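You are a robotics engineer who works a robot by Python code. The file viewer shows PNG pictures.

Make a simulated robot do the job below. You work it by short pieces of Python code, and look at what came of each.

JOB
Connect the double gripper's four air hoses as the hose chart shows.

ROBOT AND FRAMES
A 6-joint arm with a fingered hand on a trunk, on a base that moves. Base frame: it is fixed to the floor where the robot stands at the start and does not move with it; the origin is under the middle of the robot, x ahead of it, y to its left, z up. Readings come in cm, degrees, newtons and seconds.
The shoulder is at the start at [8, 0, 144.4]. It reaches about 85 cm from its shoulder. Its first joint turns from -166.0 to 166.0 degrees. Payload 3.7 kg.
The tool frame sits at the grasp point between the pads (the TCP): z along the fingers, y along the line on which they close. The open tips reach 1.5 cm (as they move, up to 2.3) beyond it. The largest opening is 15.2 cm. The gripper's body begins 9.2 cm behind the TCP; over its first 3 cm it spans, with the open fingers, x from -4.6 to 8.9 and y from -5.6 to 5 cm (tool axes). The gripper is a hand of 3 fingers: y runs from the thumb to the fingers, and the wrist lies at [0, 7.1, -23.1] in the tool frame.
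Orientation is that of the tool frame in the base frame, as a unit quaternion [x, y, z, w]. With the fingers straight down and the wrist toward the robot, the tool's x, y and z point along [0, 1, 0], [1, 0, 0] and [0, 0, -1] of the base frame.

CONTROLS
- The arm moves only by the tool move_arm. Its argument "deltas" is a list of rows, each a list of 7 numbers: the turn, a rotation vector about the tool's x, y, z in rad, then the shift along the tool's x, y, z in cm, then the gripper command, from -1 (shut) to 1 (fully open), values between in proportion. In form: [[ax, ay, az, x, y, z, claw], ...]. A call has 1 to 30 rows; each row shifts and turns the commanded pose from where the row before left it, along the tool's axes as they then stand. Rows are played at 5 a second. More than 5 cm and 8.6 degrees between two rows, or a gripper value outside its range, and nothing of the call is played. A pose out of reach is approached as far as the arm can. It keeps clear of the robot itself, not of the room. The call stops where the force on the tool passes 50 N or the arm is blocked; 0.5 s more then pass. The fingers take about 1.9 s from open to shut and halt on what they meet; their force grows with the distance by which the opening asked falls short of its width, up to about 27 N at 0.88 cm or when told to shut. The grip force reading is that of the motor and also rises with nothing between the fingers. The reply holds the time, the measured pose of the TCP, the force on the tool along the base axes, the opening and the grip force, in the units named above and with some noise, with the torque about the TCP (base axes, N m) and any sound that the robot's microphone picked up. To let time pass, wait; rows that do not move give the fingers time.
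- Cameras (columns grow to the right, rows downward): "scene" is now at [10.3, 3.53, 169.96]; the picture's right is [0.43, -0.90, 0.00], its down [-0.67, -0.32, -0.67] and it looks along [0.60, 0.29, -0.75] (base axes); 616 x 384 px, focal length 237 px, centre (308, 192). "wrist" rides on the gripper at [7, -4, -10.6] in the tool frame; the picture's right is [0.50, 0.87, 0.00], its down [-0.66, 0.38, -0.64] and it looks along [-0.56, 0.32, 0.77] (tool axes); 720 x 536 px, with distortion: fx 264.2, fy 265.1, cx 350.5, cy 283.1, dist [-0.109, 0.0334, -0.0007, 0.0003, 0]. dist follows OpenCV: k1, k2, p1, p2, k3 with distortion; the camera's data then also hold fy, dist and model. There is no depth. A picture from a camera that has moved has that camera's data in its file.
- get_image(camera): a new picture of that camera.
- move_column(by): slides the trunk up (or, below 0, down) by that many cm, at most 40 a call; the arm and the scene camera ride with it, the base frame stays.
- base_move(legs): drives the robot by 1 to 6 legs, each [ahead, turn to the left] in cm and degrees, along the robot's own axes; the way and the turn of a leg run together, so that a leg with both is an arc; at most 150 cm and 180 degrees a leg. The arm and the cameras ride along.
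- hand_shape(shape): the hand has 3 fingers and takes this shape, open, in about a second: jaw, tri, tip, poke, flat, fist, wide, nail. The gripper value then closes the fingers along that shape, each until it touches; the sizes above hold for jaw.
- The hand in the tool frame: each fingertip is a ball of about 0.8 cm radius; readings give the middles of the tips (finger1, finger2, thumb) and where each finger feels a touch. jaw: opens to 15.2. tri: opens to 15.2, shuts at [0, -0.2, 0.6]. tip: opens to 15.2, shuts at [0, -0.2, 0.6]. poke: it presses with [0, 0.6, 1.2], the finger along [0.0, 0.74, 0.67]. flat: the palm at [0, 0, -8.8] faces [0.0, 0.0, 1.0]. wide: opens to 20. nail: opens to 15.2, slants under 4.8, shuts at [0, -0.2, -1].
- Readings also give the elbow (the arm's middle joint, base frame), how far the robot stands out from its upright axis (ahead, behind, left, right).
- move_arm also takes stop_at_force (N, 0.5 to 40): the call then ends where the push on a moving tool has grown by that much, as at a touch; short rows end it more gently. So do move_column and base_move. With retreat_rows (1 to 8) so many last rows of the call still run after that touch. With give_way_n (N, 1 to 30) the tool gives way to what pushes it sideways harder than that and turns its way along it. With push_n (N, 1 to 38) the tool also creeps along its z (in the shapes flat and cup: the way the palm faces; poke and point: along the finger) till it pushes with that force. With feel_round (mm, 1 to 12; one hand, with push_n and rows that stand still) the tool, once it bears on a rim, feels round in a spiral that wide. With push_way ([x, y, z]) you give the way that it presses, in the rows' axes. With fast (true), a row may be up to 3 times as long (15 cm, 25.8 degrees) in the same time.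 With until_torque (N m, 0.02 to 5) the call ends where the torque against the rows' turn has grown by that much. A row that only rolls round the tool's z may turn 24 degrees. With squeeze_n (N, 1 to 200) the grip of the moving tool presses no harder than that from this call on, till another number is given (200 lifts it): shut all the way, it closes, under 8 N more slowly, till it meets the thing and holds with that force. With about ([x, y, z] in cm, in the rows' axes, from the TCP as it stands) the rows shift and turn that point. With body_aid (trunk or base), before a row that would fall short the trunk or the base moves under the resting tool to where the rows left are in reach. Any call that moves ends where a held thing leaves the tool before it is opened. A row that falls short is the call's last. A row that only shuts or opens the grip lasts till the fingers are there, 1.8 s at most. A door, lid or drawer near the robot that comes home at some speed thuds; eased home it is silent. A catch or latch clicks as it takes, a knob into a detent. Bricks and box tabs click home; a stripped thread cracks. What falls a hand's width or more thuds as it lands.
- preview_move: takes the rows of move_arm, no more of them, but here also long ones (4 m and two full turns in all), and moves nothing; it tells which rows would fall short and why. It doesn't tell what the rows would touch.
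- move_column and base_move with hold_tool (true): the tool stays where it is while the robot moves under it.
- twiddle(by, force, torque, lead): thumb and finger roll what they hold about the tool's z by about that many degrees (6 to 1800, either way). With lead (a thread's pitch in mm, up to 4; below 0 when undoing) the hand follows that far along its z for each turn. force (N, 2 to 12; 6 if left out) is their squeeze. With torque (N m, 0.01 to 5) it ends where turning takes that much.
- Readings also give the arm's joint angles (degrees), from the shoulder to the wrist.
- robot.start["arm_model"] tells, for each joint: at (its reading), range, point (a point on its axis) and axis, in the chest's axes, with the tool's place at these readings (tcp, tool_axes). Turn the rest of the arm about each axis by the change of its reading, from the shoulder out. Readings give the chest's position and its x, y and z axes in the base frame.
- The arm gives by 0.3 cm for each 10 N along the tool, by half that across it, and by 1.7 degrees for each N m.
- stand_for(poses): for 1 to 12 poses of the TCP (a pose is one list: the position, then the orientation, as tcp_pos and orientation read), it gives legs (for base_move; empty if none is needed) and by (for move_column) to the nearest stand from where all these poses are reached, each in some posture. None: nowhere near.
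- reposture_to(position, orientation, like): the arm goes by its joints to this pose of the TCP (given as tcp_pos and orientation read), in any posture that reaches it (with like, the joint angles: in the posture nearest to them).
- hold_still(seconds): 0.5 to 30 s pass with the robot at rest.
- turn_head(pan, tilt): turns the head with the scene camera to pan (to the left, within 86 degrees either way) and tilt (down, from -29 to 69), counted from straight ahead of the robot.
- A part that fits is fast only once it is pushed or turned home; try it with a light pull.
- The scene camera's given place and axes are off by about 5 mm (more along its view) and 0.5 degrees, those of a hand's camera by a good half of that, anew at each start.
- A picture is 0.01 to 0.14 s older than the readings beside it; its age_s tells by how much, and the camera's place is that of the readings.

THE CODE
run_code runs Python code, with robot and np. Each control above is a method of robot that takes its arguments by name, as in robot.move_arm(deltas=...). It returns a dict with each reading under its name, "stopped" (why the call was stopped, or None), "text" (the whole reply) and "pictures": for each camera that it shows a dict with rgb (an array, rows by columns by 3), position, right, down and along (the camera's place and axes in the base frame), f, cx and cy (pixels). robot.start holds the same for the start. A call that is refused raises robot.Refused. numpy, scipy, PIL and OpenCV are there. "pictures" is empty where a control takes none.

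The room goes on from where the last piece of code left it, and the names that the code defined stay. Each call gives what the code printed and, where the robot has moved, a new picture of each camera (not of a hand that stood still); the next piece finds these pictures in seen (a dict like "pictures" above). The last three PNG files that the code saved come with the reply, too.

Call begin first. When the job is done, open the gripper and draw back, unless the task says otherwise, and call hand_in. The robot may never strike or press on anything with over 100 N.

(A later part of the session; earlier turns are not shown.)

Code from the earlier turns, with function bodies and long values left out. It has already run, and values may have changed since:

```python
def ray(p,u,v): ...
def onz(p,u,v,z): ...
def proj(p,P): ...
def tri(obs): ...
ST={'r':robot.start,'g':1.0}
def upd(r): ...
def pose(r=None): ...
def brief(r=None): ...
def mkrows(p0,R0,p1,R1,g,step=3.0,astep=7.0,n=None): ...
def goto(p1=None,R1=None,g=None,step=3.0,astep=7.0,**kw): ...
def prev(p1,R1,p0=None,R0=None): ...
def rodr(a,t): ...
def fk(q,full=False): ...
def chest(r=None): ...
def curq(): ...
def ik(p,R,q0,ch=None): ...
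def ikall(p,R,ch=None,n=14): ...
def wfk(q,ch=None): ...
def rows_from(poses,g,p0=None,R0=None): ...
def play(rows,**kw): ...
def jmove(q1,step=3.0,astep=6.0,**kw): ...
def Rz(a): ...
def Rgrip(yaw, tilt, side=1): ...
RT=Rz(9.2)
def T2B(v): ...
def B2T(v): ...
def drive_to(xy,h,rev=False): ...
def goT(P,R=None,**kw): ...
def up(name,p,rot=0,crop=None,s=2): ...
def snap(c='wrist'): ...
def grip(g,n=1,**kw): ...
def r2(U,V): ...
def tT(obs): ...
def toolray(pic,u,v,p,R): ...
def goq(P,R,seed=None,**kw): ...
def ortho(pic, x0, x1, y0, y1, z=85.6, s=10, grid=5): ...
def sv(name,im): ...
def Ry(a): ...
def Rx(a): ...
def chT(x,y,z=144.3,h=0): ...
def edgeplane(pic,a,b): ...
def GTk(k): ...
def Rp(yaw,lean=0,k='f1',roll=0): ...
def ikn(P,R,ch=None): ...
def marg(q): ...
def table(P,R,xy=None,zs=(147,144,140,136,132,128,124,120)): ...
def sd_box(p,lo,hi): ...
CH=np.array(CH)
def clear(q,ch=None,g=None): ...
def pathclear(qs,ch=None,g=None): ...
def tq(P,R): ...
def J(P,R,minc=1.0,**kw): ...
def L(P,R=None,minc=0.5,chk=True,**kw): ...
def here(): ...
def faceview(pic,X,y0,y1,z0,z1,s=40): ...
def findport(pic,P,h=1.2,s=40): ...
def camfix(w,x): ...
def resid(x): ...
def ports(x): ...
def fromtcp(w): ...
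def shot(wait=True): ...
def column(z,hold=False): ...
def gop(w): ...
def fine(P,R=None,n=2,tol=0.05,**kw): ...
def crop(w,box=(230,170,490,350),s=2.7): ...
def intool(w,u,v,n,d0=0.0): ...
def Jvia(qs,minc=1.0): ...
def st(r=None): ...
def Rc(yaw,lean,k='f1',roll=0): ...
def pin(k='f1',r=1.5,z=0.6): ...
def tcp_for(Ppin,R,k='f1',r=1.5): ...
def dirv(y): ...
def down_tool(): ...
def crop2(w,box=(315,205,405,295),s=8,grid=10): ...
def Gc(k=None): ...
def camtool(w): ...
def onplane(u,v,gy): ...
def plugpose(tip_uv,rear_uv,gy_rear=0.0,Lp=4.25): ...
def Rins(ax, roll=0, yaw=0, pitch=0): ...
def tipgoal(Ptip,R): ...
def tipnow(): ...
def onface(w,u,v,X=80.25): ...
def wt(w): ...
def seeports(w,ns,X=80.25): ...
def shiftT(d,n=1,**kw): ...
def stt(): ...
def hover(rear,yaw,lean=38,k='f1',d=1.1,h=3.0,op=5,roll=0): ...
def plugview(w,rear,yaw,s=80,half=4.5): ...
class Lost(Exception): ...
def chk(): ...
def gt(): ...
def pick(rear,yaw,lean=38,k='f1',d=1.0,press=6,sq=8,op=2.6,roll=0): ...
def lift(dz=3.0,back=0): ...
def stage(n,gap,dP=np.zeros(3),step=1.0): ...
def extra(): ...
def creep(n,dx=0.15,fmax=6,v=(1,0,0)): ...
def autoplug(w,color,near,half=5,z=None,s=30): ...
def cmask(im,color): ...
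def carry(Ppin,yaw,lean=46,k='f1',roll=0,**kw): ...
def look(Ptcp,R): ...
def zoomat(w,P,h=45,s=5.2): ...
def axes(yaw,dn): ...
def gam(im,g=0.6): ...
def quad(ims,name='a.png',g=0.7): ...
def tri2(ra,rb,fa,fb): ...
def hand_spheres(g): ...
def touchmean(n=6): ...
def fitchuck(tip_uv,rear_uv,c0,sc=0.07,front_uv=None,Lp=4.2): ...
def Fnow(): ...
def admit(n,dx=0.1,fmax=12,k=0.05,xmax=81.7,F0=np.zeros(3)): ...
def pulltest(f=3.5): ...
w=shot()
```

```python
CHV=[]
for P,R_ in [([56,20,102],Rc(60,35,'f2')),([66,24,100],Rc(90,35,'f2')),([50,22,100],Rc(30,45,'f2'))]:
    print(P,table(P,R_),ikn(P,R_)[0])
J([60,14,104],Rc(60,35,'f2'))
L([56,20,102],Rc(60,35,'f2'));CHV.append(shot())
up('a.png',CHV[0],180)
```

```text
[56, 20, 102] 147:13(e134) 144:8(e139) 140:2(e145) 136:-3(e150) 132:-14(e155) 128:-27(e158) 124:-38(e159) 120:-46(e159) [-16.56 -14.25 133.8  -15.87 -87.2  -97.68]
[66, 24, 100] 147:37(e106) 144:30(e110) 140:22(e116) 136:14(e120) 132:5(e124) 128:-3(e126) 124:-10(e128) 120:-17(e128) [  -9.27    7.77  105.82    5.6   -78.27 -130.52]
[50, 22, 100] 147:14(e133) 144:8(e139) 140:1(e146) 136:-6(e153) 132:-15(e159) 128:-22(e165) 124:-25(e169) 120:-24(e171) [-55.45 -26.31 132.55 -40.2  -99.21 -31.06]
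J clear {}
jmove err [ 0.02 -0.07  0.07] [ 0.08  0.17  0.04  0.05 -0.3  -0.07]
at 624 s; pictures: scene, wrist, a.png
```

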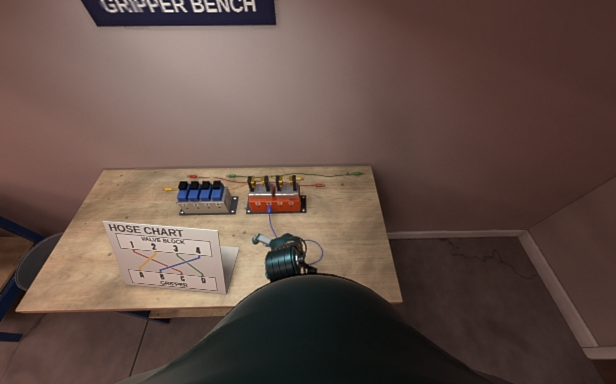

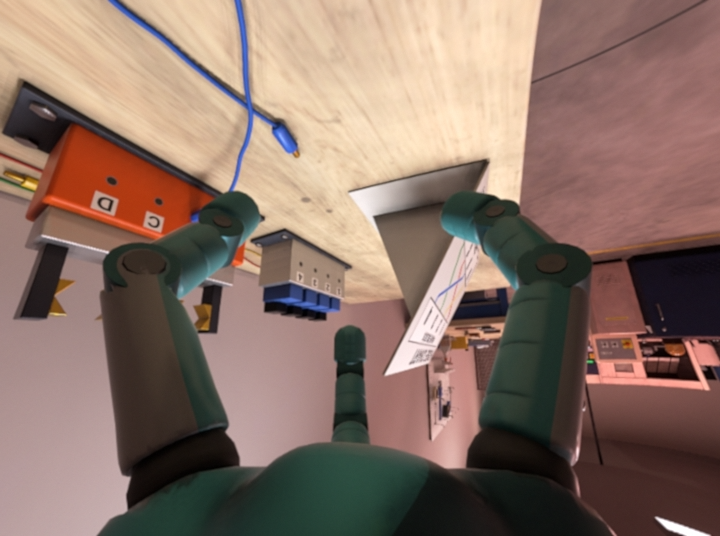

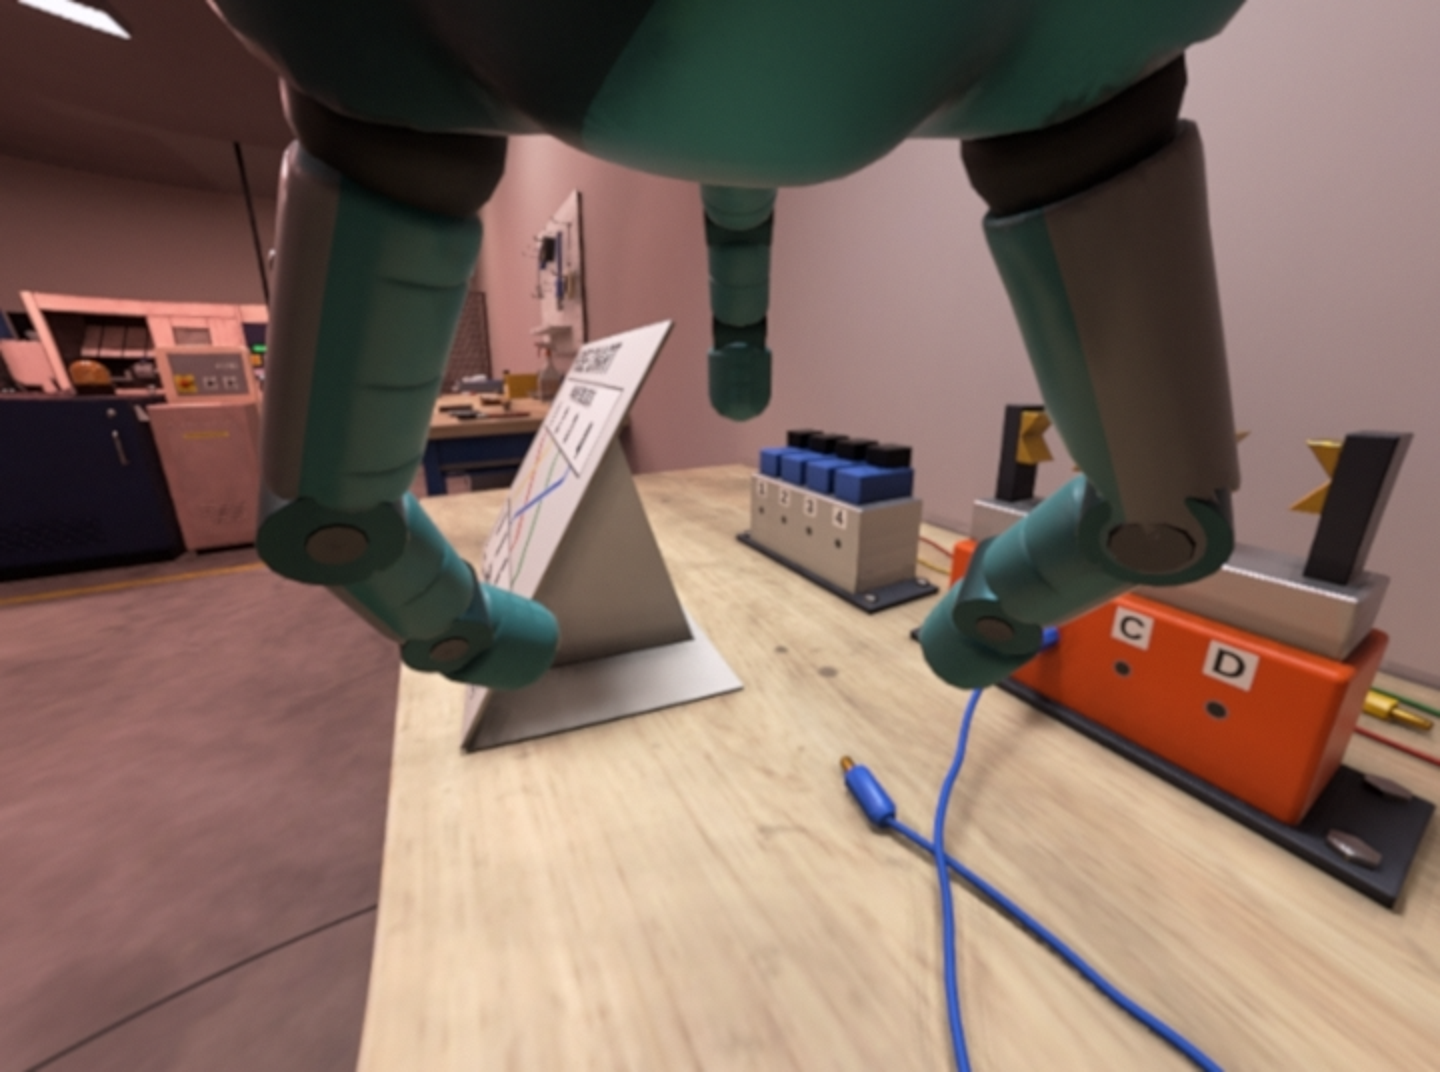

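```python
L([68,23,102],Rc(95,38,'f2'));CHV.append(shot())
up('a.png',CHV[1],180)
for n_,uv in [('front',(465,750)),('back',(742,687)),('gusset foot',(692,638))]: print(n_,B2T(onz(wt(CHV[0]),*r2(*uv),85.25)))
```

```text
front [48.23 36.68 85.25]
back [64.8  34.7  85.25]
gusset foot [64.63 42.08 85.25]
at 626 s; pictures: scene, wrist, a.png
```

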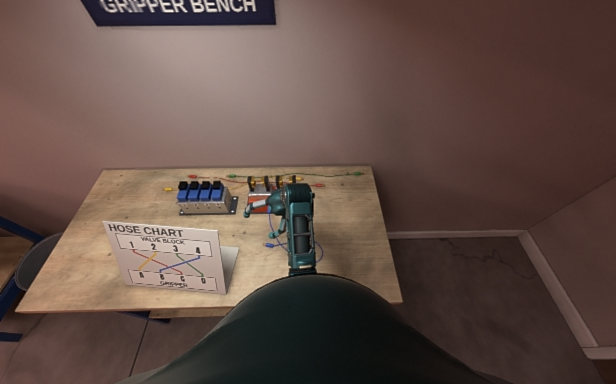

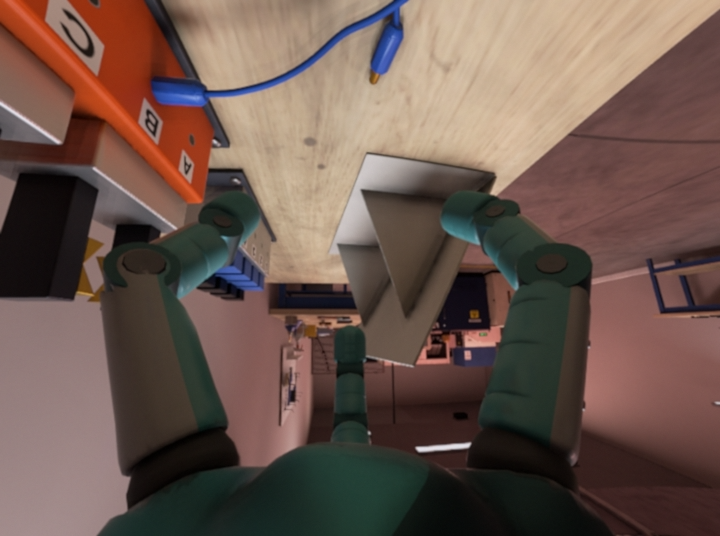

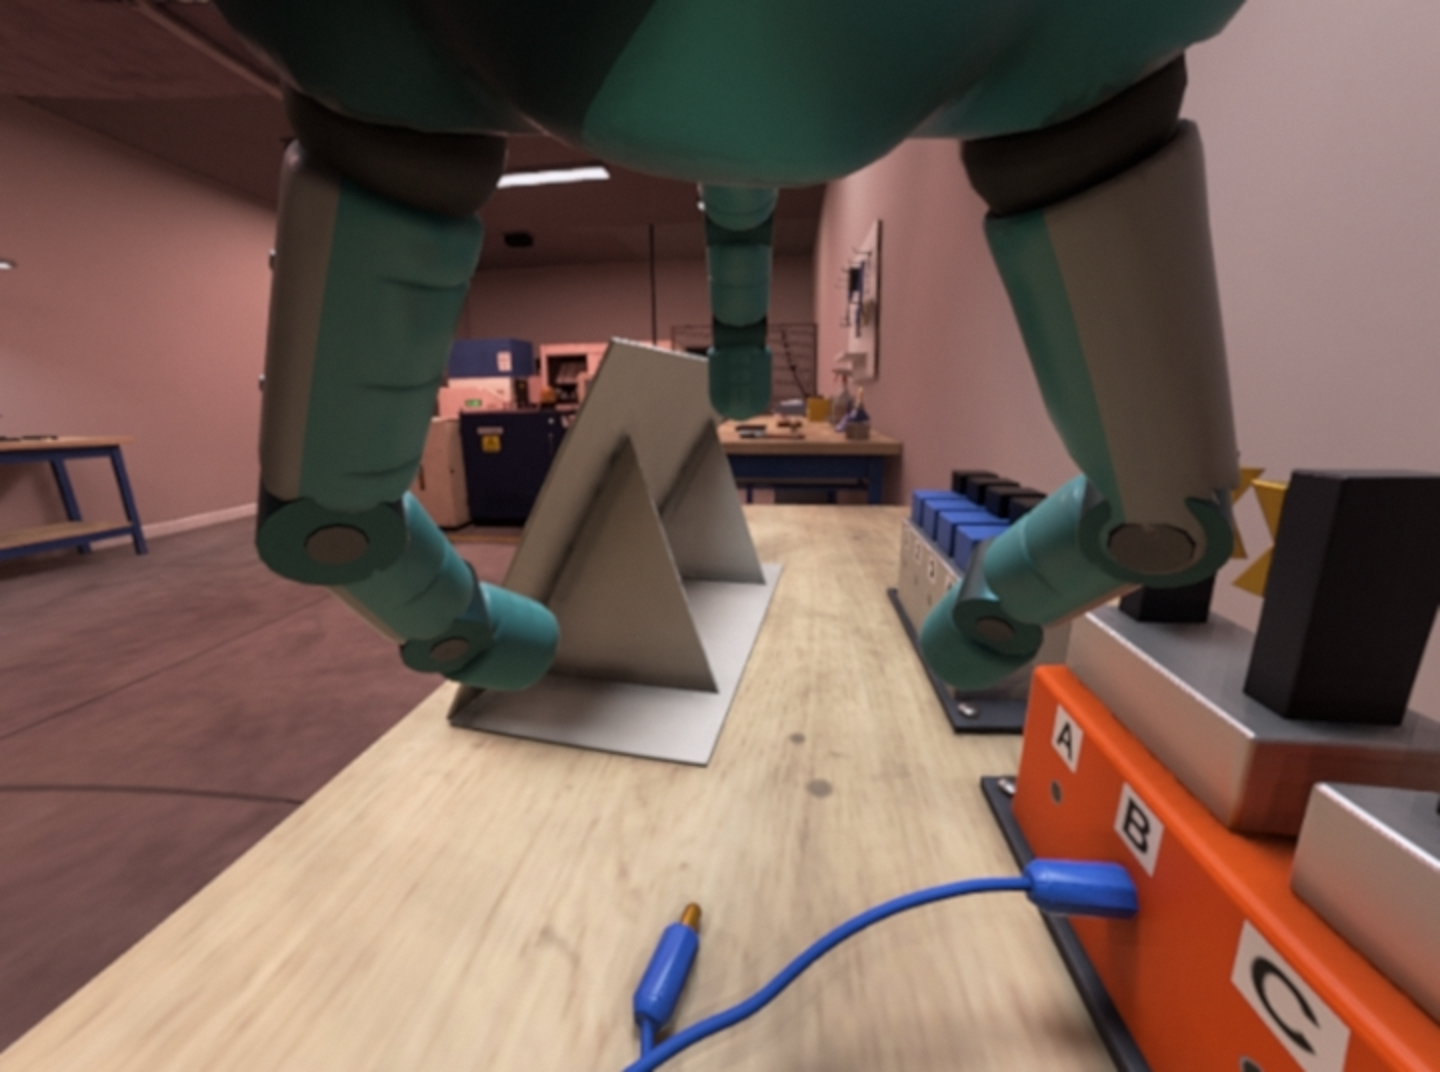

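```python
c0,c1=wt(CHV[0]),wt(CHV[1])
CHC={}
for n_,a_,b_ in [('front',(465,750),(449,722)),('back',(742,687),(706,765)),('top',(671,321),(613,339)),('gfoot',(692,638),(718,692))]:
    X,e=tT([(c0,*r2(*a_)),(c1,*r2(*b_))]);CHC[n_]=X;print(n_,X,e)
CHC['backleft']=B2T(onz(c1,*r2(781,564),85.25));print(CHC['backleft'],B2T(onz(c1,*r2(765,583),85.3)))
eu=CHC['top']-CHC['front'];print(np.linalg.norm(eu));eu/=np.linalg.norm(eu)
el=np.array([0.112,0.9937,0]);eu=eu-el*(eu@el);eu/=np.linalg.norm(eu);N=np.cross(eu,el);print(eu,N)
def Rplate(tilt,s):
    z=el*np.cos(np.radians(tilt))-eu*np.sin(np.radians(tilt));y=s*N;return RT@np.stack([np.cross(y,z),y,z],1)
Pg=CHC['front']+eu*14+el*2.5
for xy in (None,(19,29),(19,45)):
  for s_ in (1,-1):
    for t in (0,30,60):
        print(xy,s_,t,table(Pg,Rplate(t,s_),xy,zs=(147,140,132)),'|',table(Pg+30*np.array([0,1,0]),Rplate(t,s_),xy,zs=(147,140,132)))
```

```text
front [48.22 36.81 85.09] [[-0.1, -0.5], [-0.1, 0.4]]
back [65.02 35.06 84.92] [[-0.1, -0.3], [-0.0, 0.3]]
top [ 60.88  35.58 107.72] [[0.0, -0.3], [0.0, 0.3]]
gfoot [64.77 42.37 85.02] [[-0.1, -0.3], [-0.0, 0.4]]
[68.77 69.08 85.25] [67.16 62.66 85.3 ]
25.959246116265525
[ 0.49 -0.05  0.87] [-0.87  0.1   0.49]
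None 1 0 147:8(e80) 140:41(e100) 132:29(e118) | 147:- 140:48(e50) 132:72(e74)
None 1 30 147:46(e97) 140:35(e112) 132:22(e125) | 147:32(e34) 140:59(e61) 132:55(e76)
None 1 60 147:33(e96) 140:19(e108) 132:3(e117) | 147:- 140:- 132:40(e44)
None -1 0 147:- 140:1(e57) 132:6(e83) | 147:- 140:- 132:-
None -1 30 147:-2(e47) 140:-4(e72) 132:-4(e90) | 147:- 140:- 132:-
None -1 60 147:-8(e46) 140:-14(e67) 132:-17(e81) | 147:- 140:- 132:-
(19, 29) 1 0 147:-0(e77) 140:15(e97) 132:30(e115) | 147:2(e72) 140:55(e92) 132:37(e110)
(19, 29) 1 30 147:11(e97) 140:22(e112) 132:11(e125) | 147:59(e88) 140:44(e103) 132:32(e115)
(19, 29) 1 60 147:16(e107) 140:8(e118) 132:-8(e128) | 147:39(e82) 140:25(e93) 132:10(e103)
(19, 29) -1 0 147:- 140:-30(e49) 132:-26(e78) | 147:- 140:14(e46) 132:21(e75)
(19, 29) -1 30 147:-27(e45) 140:-34(e70) 132:-31(e88) | 147:12(e27) 140:9(e62) 132:9(e81)
(19, 29) -1 60 147:-32(e60) 140:-40(e77) 132:-39(e90) | 147:- 140:-2(e48) 132:-6(e66)
(19, 45) 1 0 147:-3(e50) 140:6(e75) 132:9(e94) | 147:6(e82) 140:28(e102) 132:27(e120)
(19, 45) 1 30 147:-7(e78) 140:5(e94) 132:-2(e106) | 147:34(e100) 140:32(e115) 132:19(e128)
(19, 45) 1 60 147:-8(e96) 140:-1(e108) 132:-13(e117) | 147:30(e102) 140:16(e114) 132:-1(e123)
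(19, 45) -1 0 147:- 140:- 132:-48(e48) | 147:- 140:-9(e59) 132:-4(e84)
(19, 45) -1 30 147:- 140:-45(e40) 132:-52(e66) | 147:-10(e52) 140:-13(e75) 132:-12(e92)
(19, 45) -1 60 147:-35(e40) 140:-53(e63) 132:-58(e78) | 147:-16(e55) 140:-22(e74) 132:-23(e87)
at 626 s; pictures: none, as the robot has not moved
```

```python
Rg=Rplate(20,1);Pg=CHC['front']+eu*13.5+el*2.0+N*0.17
zt=B2T(Rg[:,2])
grip(gop(5),2,squeeze_n=8)
J(Pg-zt*8,Rg)
L(Pg-zt*4,Rg,chk=False);fine(Pg-zt*4,Rg)
w=shot();up('a.png',w,0,s=1.5)
L(Pg,Rg,chk=False,step=0.5,stop_at_force=2.5);stt()
```

```text
J clear {'chart': 3.3}
jmove err [-0.13 -0.05  0.15] [ 0.2  -0.26  0.48 -0.14 -0.54  0.07]
off by [ 0.02  0.16 -0.3 ] 0.4
tip [54.04 41.46 95.7 ] F [-0.02  0.51  0.  ] op 4.97 gf 0.0 touch None  []
at 635 s; pictures: scene, wrist, a.png
```

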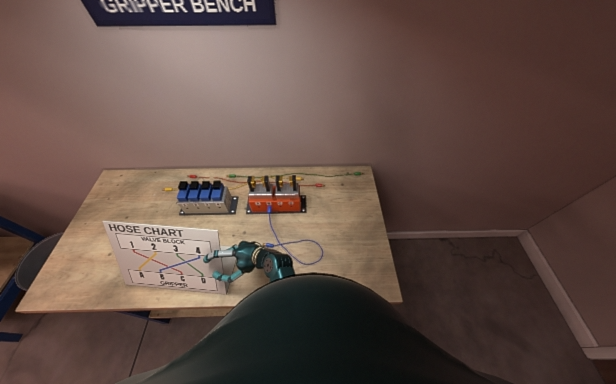

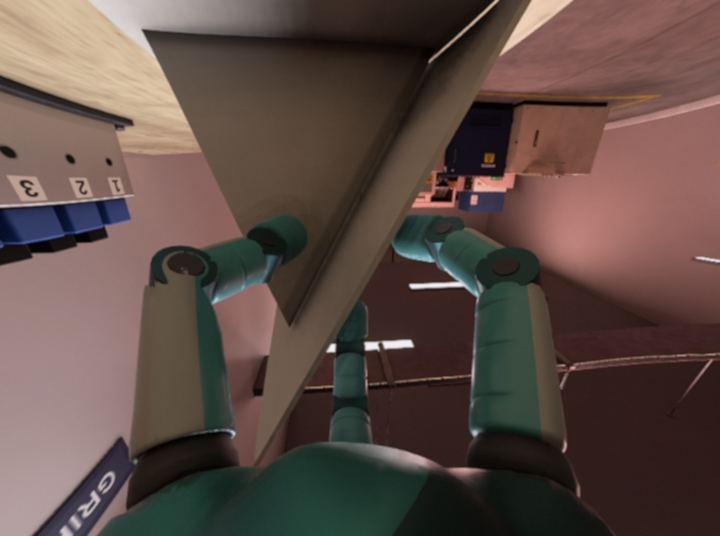

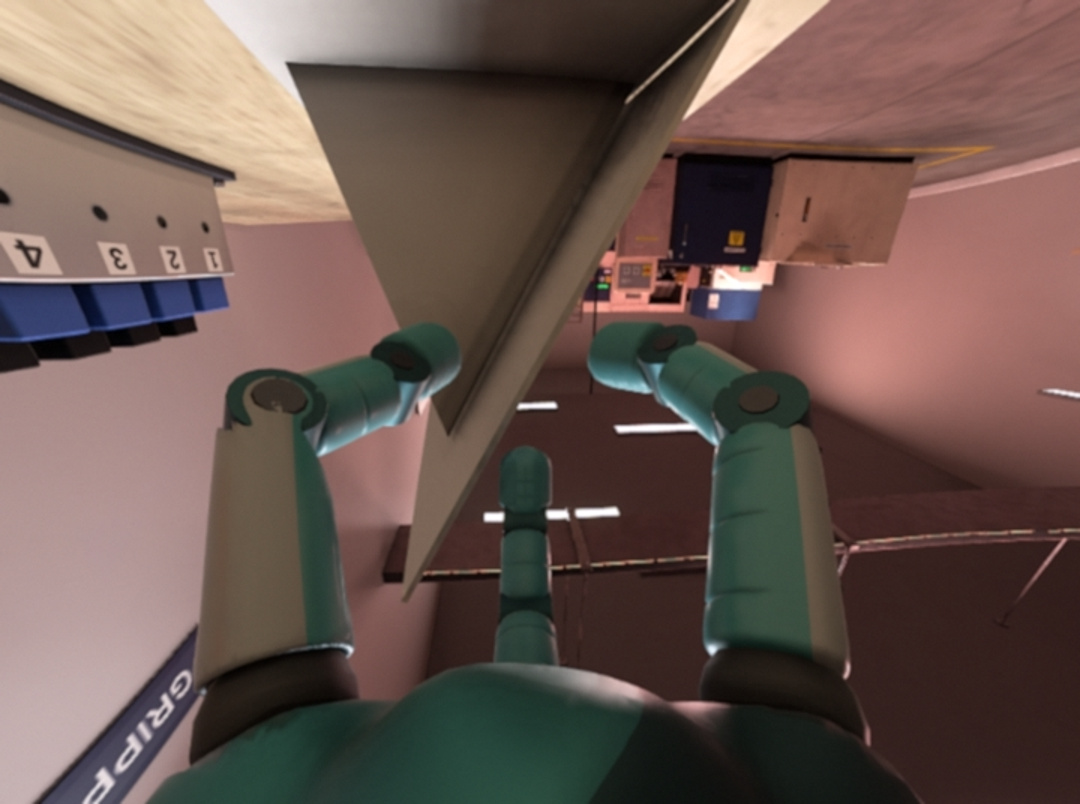

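```python
grip(-1,6,squeeze_n=14);st()
P0=here();wA=shot(False)
shiftT([0,1.5,0],10,stop_at_force=6);st()
wB=shot();st();print(here()-P0)
for w_ in (wA,wB):
    print(proj(wt(w_),T2B(CHC['gfoot'])))
sv('a.png',np.hstack([crop2(w_,(110,0,210,80),7) for w_ in (wA,wB)]))
```

```text
op 0.5 gf 13.5 tips [[0.57, 0.37, 0.49], [-0.61, 0.42, 0.39], [-0.03, -1.1, 0.55]] touch [[0.42, 0.02, 0.57], [-0.35, 0.01, 0.52], [-0.01, -0.47, 0.57]] F [-0.2, 0.05, 0.06] at [54.72 38.12 97.1 ]  
op 0.4 gf 13.6 tips [[0.59, 0.25, 0.53], [-0.68, 0.27, 0.48], [-0.03, -1.1, 0.55]] touch [[0.28, 0.04, 0.46], [-0.32, -0.06, 0.46], [0.04, -0.46, 0.56]] F [0.6, 0.0, -0.4] at [55.02 39.51 97.08]  
op 0.4 gf 14.2 tips [[0.59, 0.25, 0.53], [-0.58, 0.36, 0.52], [-0.03, -1.1, 0.55]] touch [[0.32, -0.03, 0.51], [-0.35, -0.04, 0.4], [0.03, -0.42, 0.59]] F [-0.39, -0.53, 0.15] at [55.02 39.51 97.08]  
[ 0.31  1.39 -0.02]
[[137.42  23.07]]
[[118.89   1.23]]
at 640 s; pictures: scene, wrist, a.png
```

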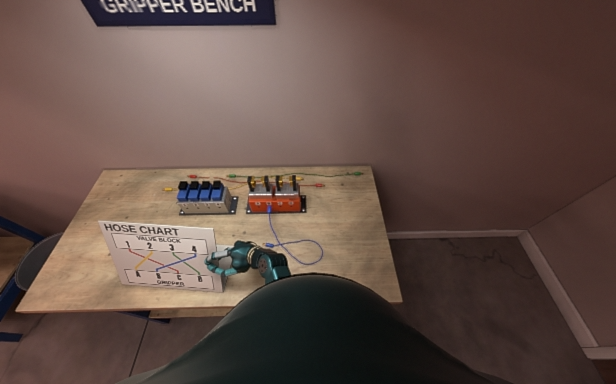

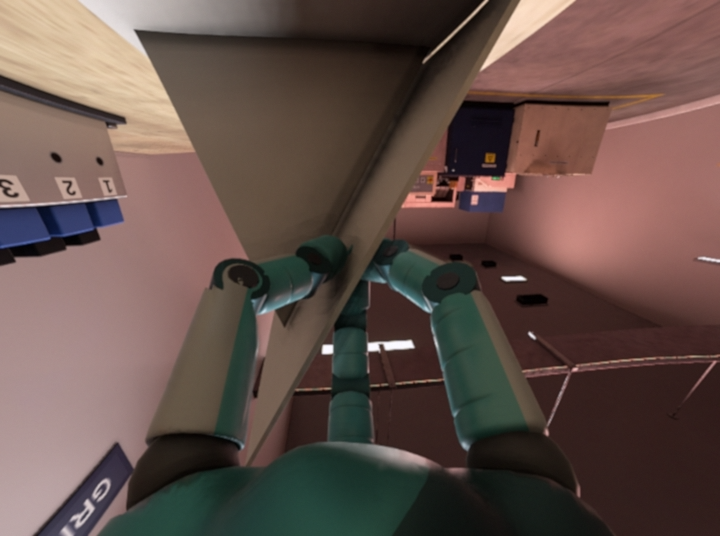

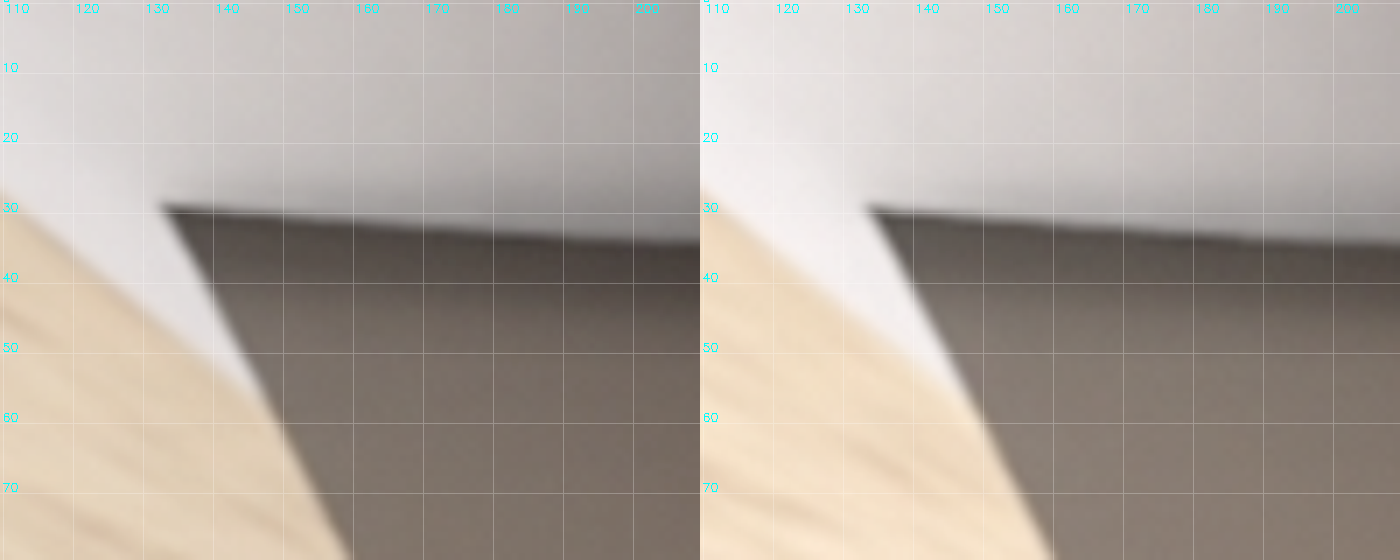

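```python
CHART_GRIP=(P0.copy(),Rg.copy())
column(141,True)
for dy in (10,20):
    L(P0+[0,dy,0.05],Rg,chk=False,step=0.5,stop_at_force=6);st()
up('a.png',snap('scene'),0,(0,140,340,320),4)
```

```text
op 0.43 gf 14.3 tips [[0.59, 0.25, 0.53], [-0.52, 0.26, 0.5], [-0.03, -1.1, 0.55]] touch [[0.42, 0.01, 0.51], [-0.3, -0.04, 0.51], [0.07, -0.53, 0.54]] F [0.9, -0.5, -0.5] at [54.68 48.23 97.2 ]  
op 0.45 gf 14.1 tips [[0.59, 0.25, 0.53], [-0.6, 0.49, 0.47], [0.02, -1.0, 0.51]] touch [[0.38, -0.01, 0.51], [-0.35, -0.01, 0.45], [0.01, -0.49, 0.51]] F [-0.3, -1.5, 2.5] at [54.79 58.18 97.12]
at 651 s; pictures: scene, wrist, a.png
```

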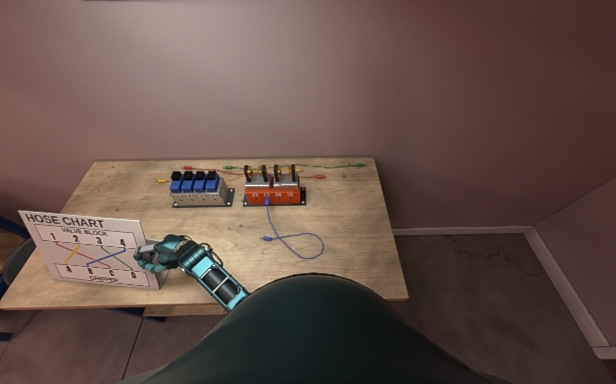

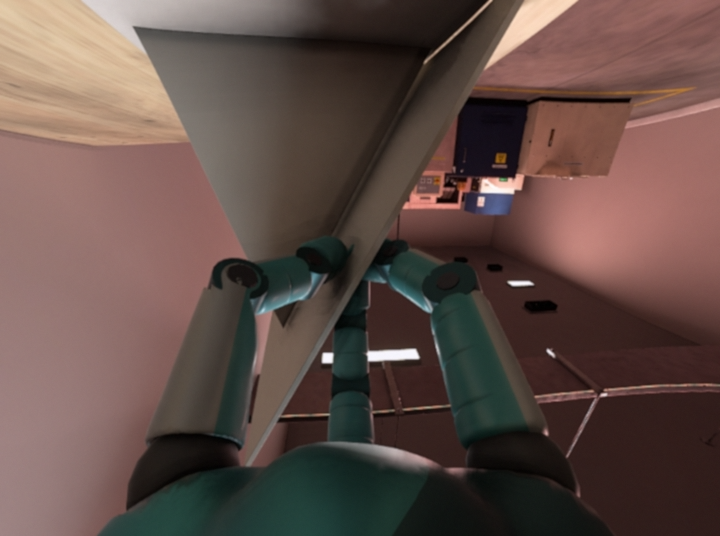

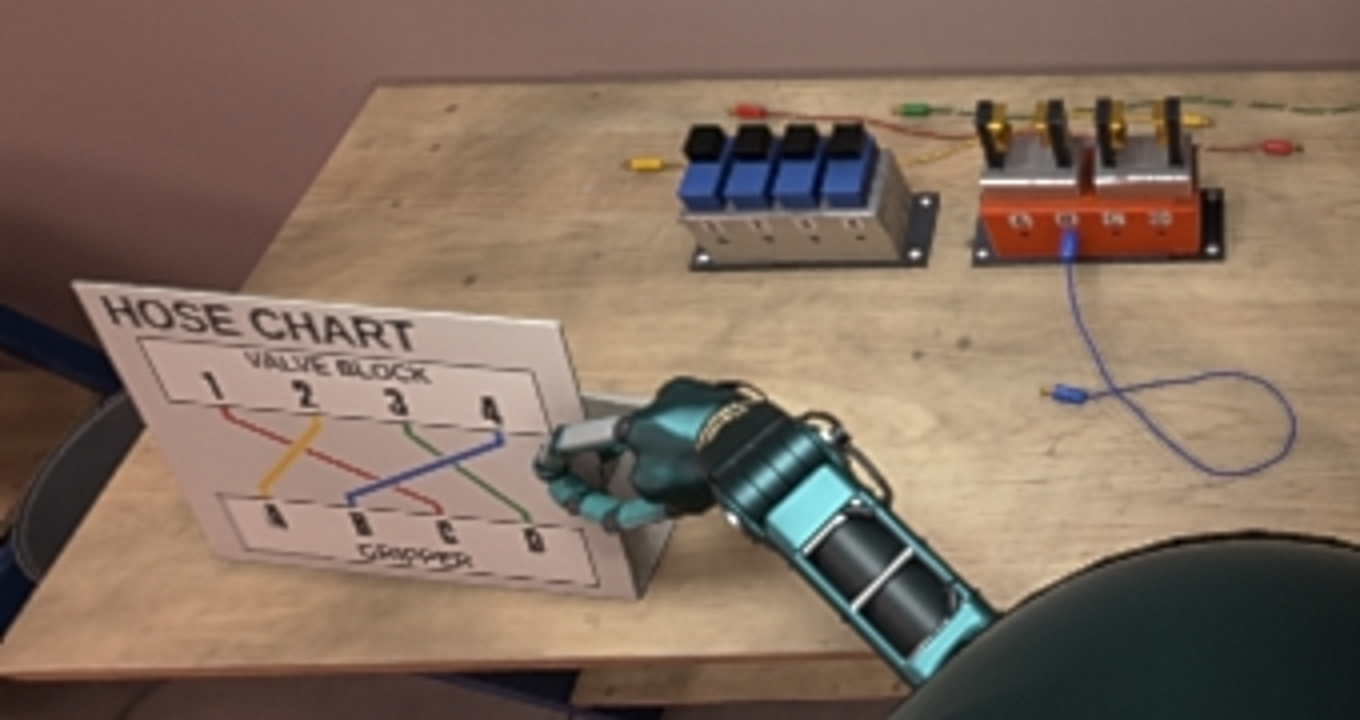

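```python
S=seen['scene'];print('left edge',B2T(onz(S,1,308,85.15)),B2T(onz(S,94,160.5,85.15)),'chart left foot',B2T(onz(S,54,279,85.15)))
L(P0+[0.3,29,0.1],Rg,chk=False,step=0.5,stop_at_force=6);st()
CHART_PARK=(here().copy(),Rg.copy())
grip(gop(5),4);st()
L(here()-zt*8,Rg,chk=False,step=1,stop_at_force=4)
CH0=CH.copy();CH=CH0+[0.3,29,0]
up('a.png',snap('scene'),0,(0,140,340,320),4)
```

```text
left edge [ 43.66 103.5   85.15] [105.2  105.53  85.15] chart left foot [52.17 92.31 85.15]
op 0.46 gf 14.5 tips [[0.59, 0.25, 0.53], [-0.59, 0.33, 0.54], [-0.01, -1.04, 0.62]] touch [[0.45, -0.02, 0.49], [-0.27, -0.04, 0.52], [0.05, -0.44, 0.62]] F [0.2, -2.0, 0.3] at [54.9  67.02 97.09]  
op 4.98 gf 0.0 tips [[2.96, 1.68, 0.55], [-2.93, 1.8, 0.58], [0.01, -3.34, 0.61]] touch None F [-0.26, -0.11, 0.46] at [54.89 67.02 97.07]
at 660 s; pictures: scene, wrist, a.png
```

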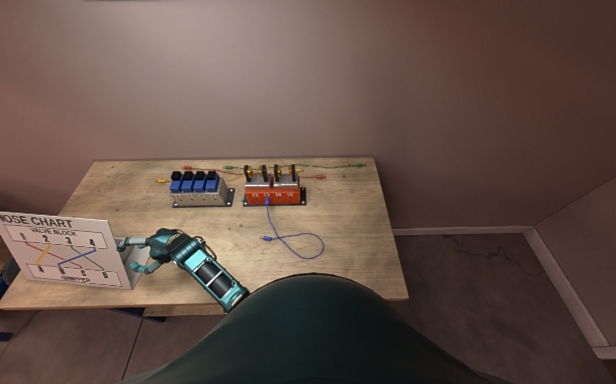

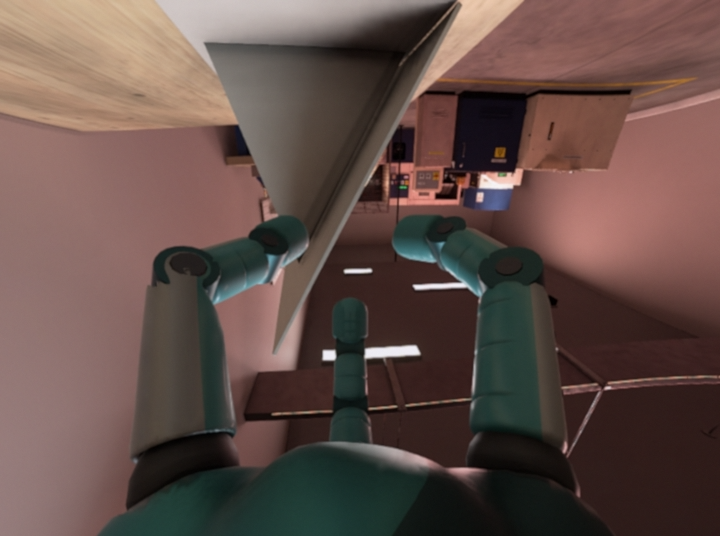

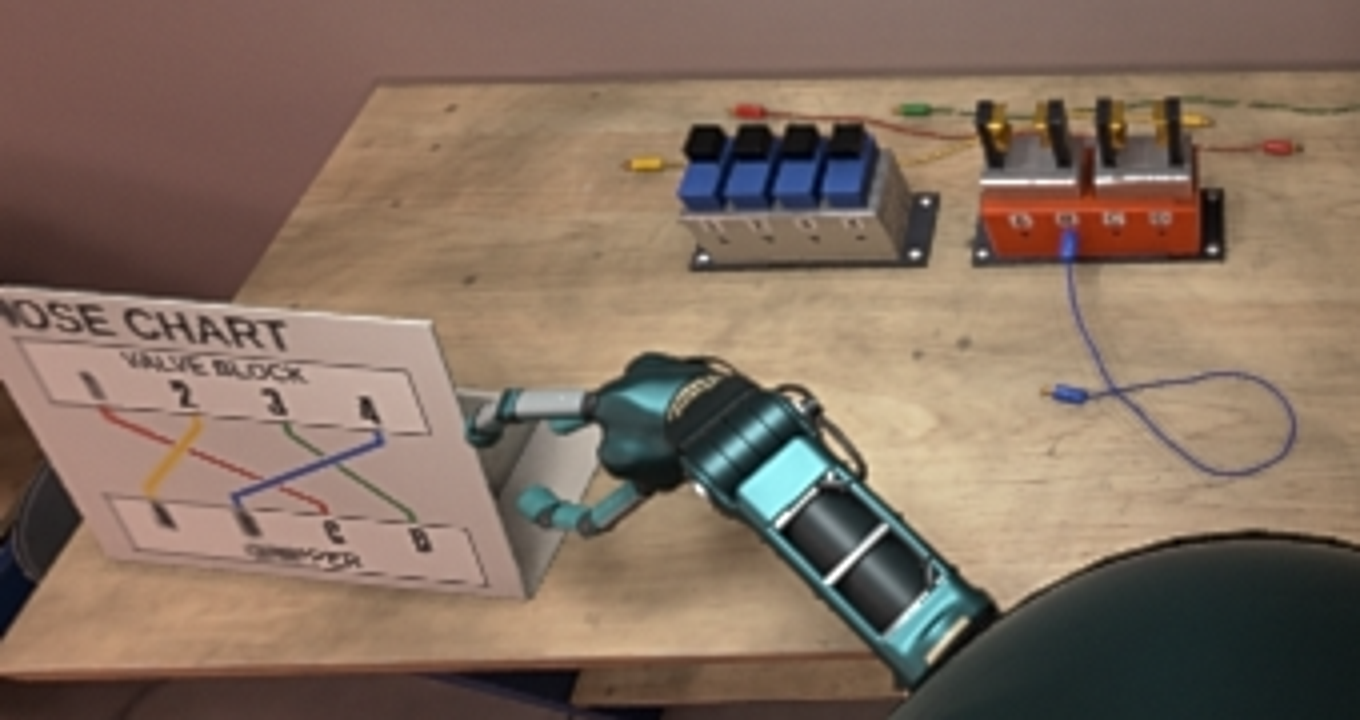

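```python
L([56,40,103],Rg,chk=True);column(147)
grip(gop(10),2)
J([66,10,100],Rp(0,15,'f1'))
w=shot();sv('a.png',ortho(wt(w),52,80,-6,32,z=85.45,s=34,grid=2))
```

```text
J clear {}
jmove err [0.2  0.1  0.25] [ 0.28  0.18  0.31  0.22 -0.12 -0.25]
at 669 s; pictures: scene, wrist, a.png
```

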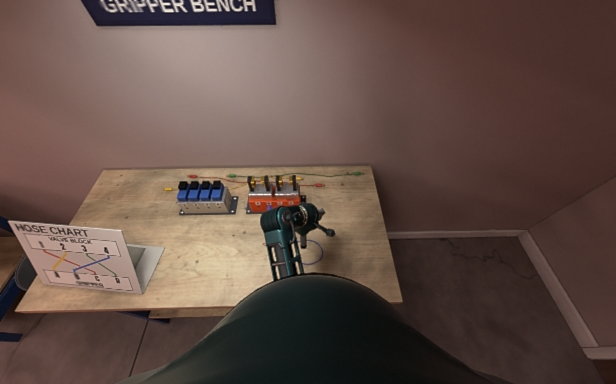

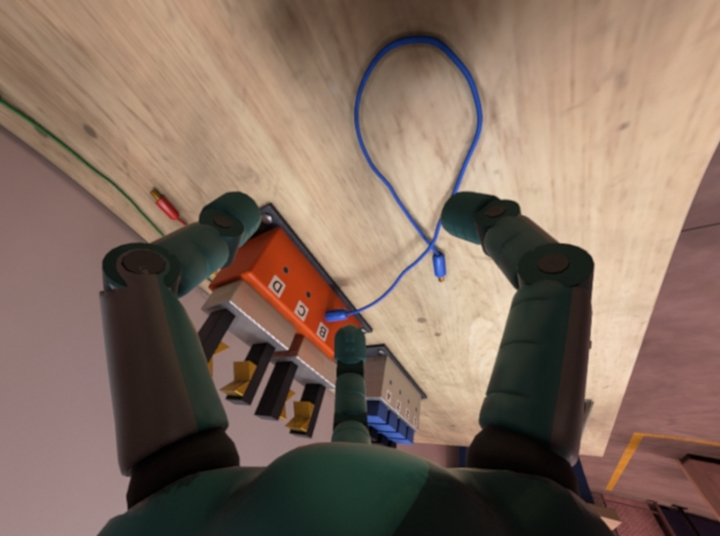

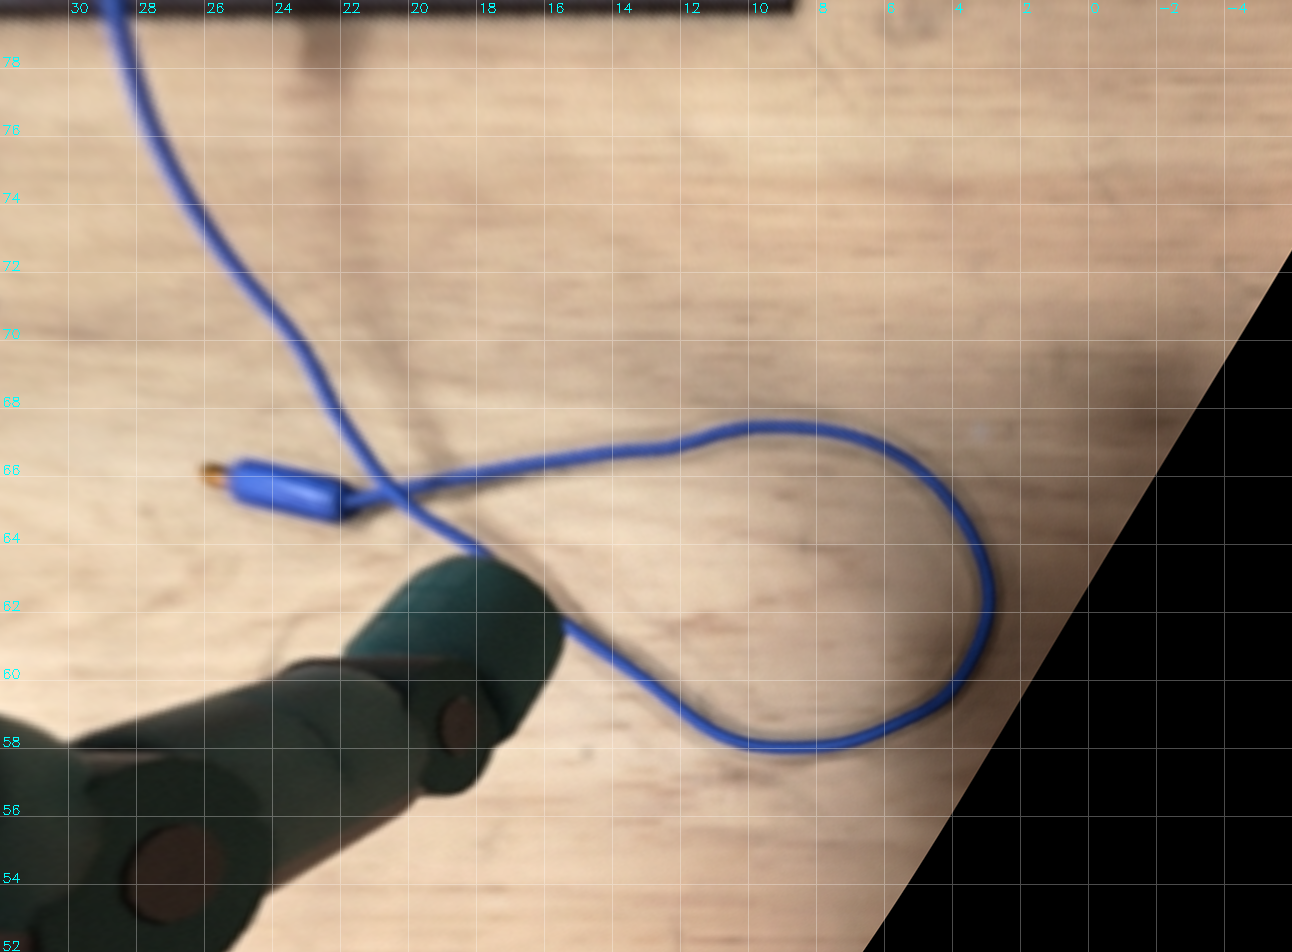

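```python
def tip_tcp(Ptip,R,i=0):
    return np.array(Ptip,float)-B2T(R@np.array(ST['r']['fingertips'][i]))
def slide(path,push=2.0,step=0.6):
    p,R=pose();P=here();rows=[]
    for d in path:
        d=np.r_[d,0] if len(d)==2 else np.array(d,float);n_=int(np.ceil(np.linalg.norm(d)/step))
        rows+=[[0,0,0]+[float(x) for x in R.T@T2B(d/n_)]+[ST['g']]]*n_
    return play(rows,push_n=push,push_way=down_tool())
grip(gop(2.0),2)
Rs=Rp(-20,25,'f1')
L(tip_tcp([66.7,13.5,89],Rs),Rs,chk=False);fine(tip_tcp([66.7,13.5,87.5],Rs),Rs)
L(tip_tcp([66.7,13.5,85.9],Rs),Rs,chk=False,step=0.2,stop_at_force=2);st()
w1=shot(False)
slide([(0.7,-8)]);st();w2=shot(False)
sv('a.png',np.hstack([w1['rgb'],w2['rgb']]))
```

```text
STOP stopped in row 8: the force on the tool changed by as much as was asked; the commanded pose now lies on the row's line, as far along as the tool got
op 2.0 gf 0.1 tips [[1.53, 0.89, 0.5], [-1.61, 0.91, 0.6], [0.04, -1.74, 0.66]] touch None F [-0.1, -0.7, 1.6] at [67.96 13.   87.28] stopped in row 8: the force on the tool changed by as much as was asked; the commanded pose now lies on the row's line, as far along as the tool got 
op 1.92 gf 0.0 tips [[1.63, 0.95, 0.69], [-1.61, 0.91, 0.6], [0.04, -1.74, 0.66]] touch None F [-0.2, 0.4, 2.0] at [68.65  5.   87.55]
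at 680 s; pictures: scene, wrist, a.png
```

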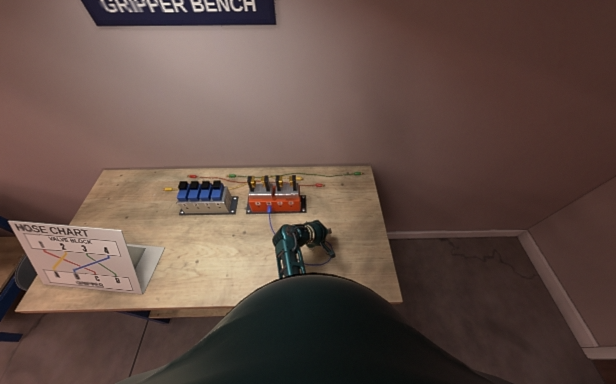

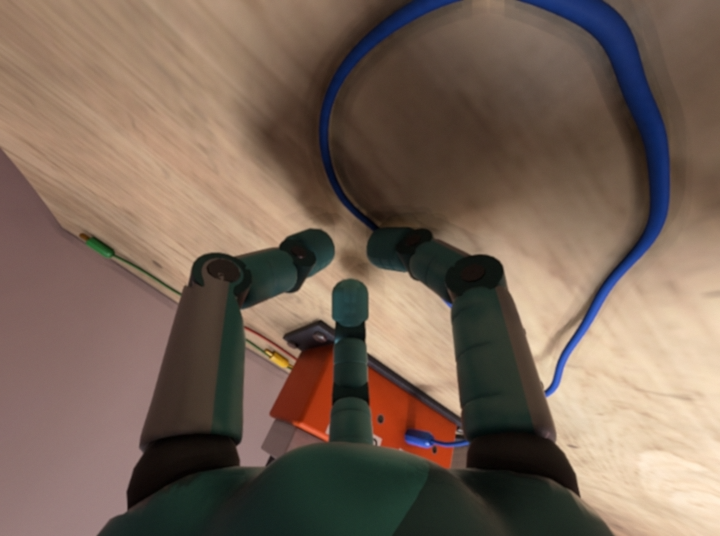

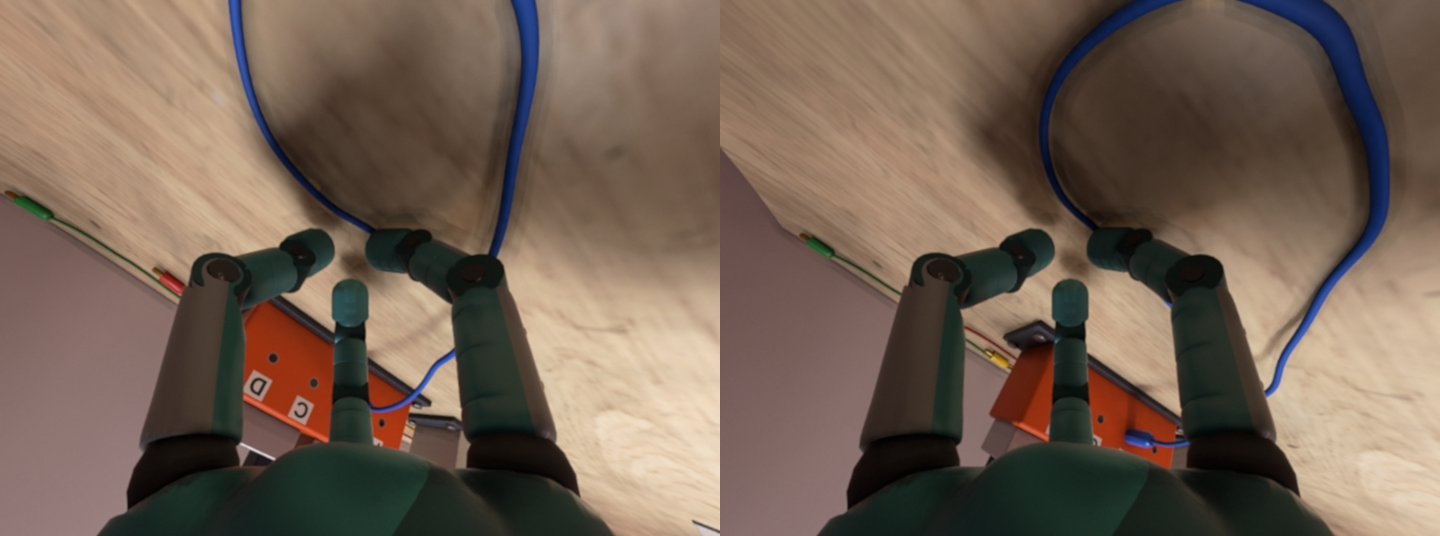

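```python
slide([(-1,-8),(-5,-8),(-6,-3)]);st()
shiftT([0,0,6],4);grip(gop(10),2)
J([58,0,102],Rp(0,15,'f1'))
w=shot();sv('a.png',ortho(wt(w),42,80,-26,30,z=85.45,s=24,grid=4))
```

```text
op 2.06 gf 0.1 tips [[1.63, 0.99, 0.53], [-1.61, 0.91, 0.6], [0.04, -1.74, 0.66]] touch None F [1.4, 2.0, 2.1] at [ 56.47 -14.07  87.42]  
J clear {'table': 4.4}
jmove err [-0.1  -0.07 -0.06] [ 0.21 -0.31  0.05 -0.01  0.15 -0.06]
at 694 s; pictures: scene, wrist, a.png
```

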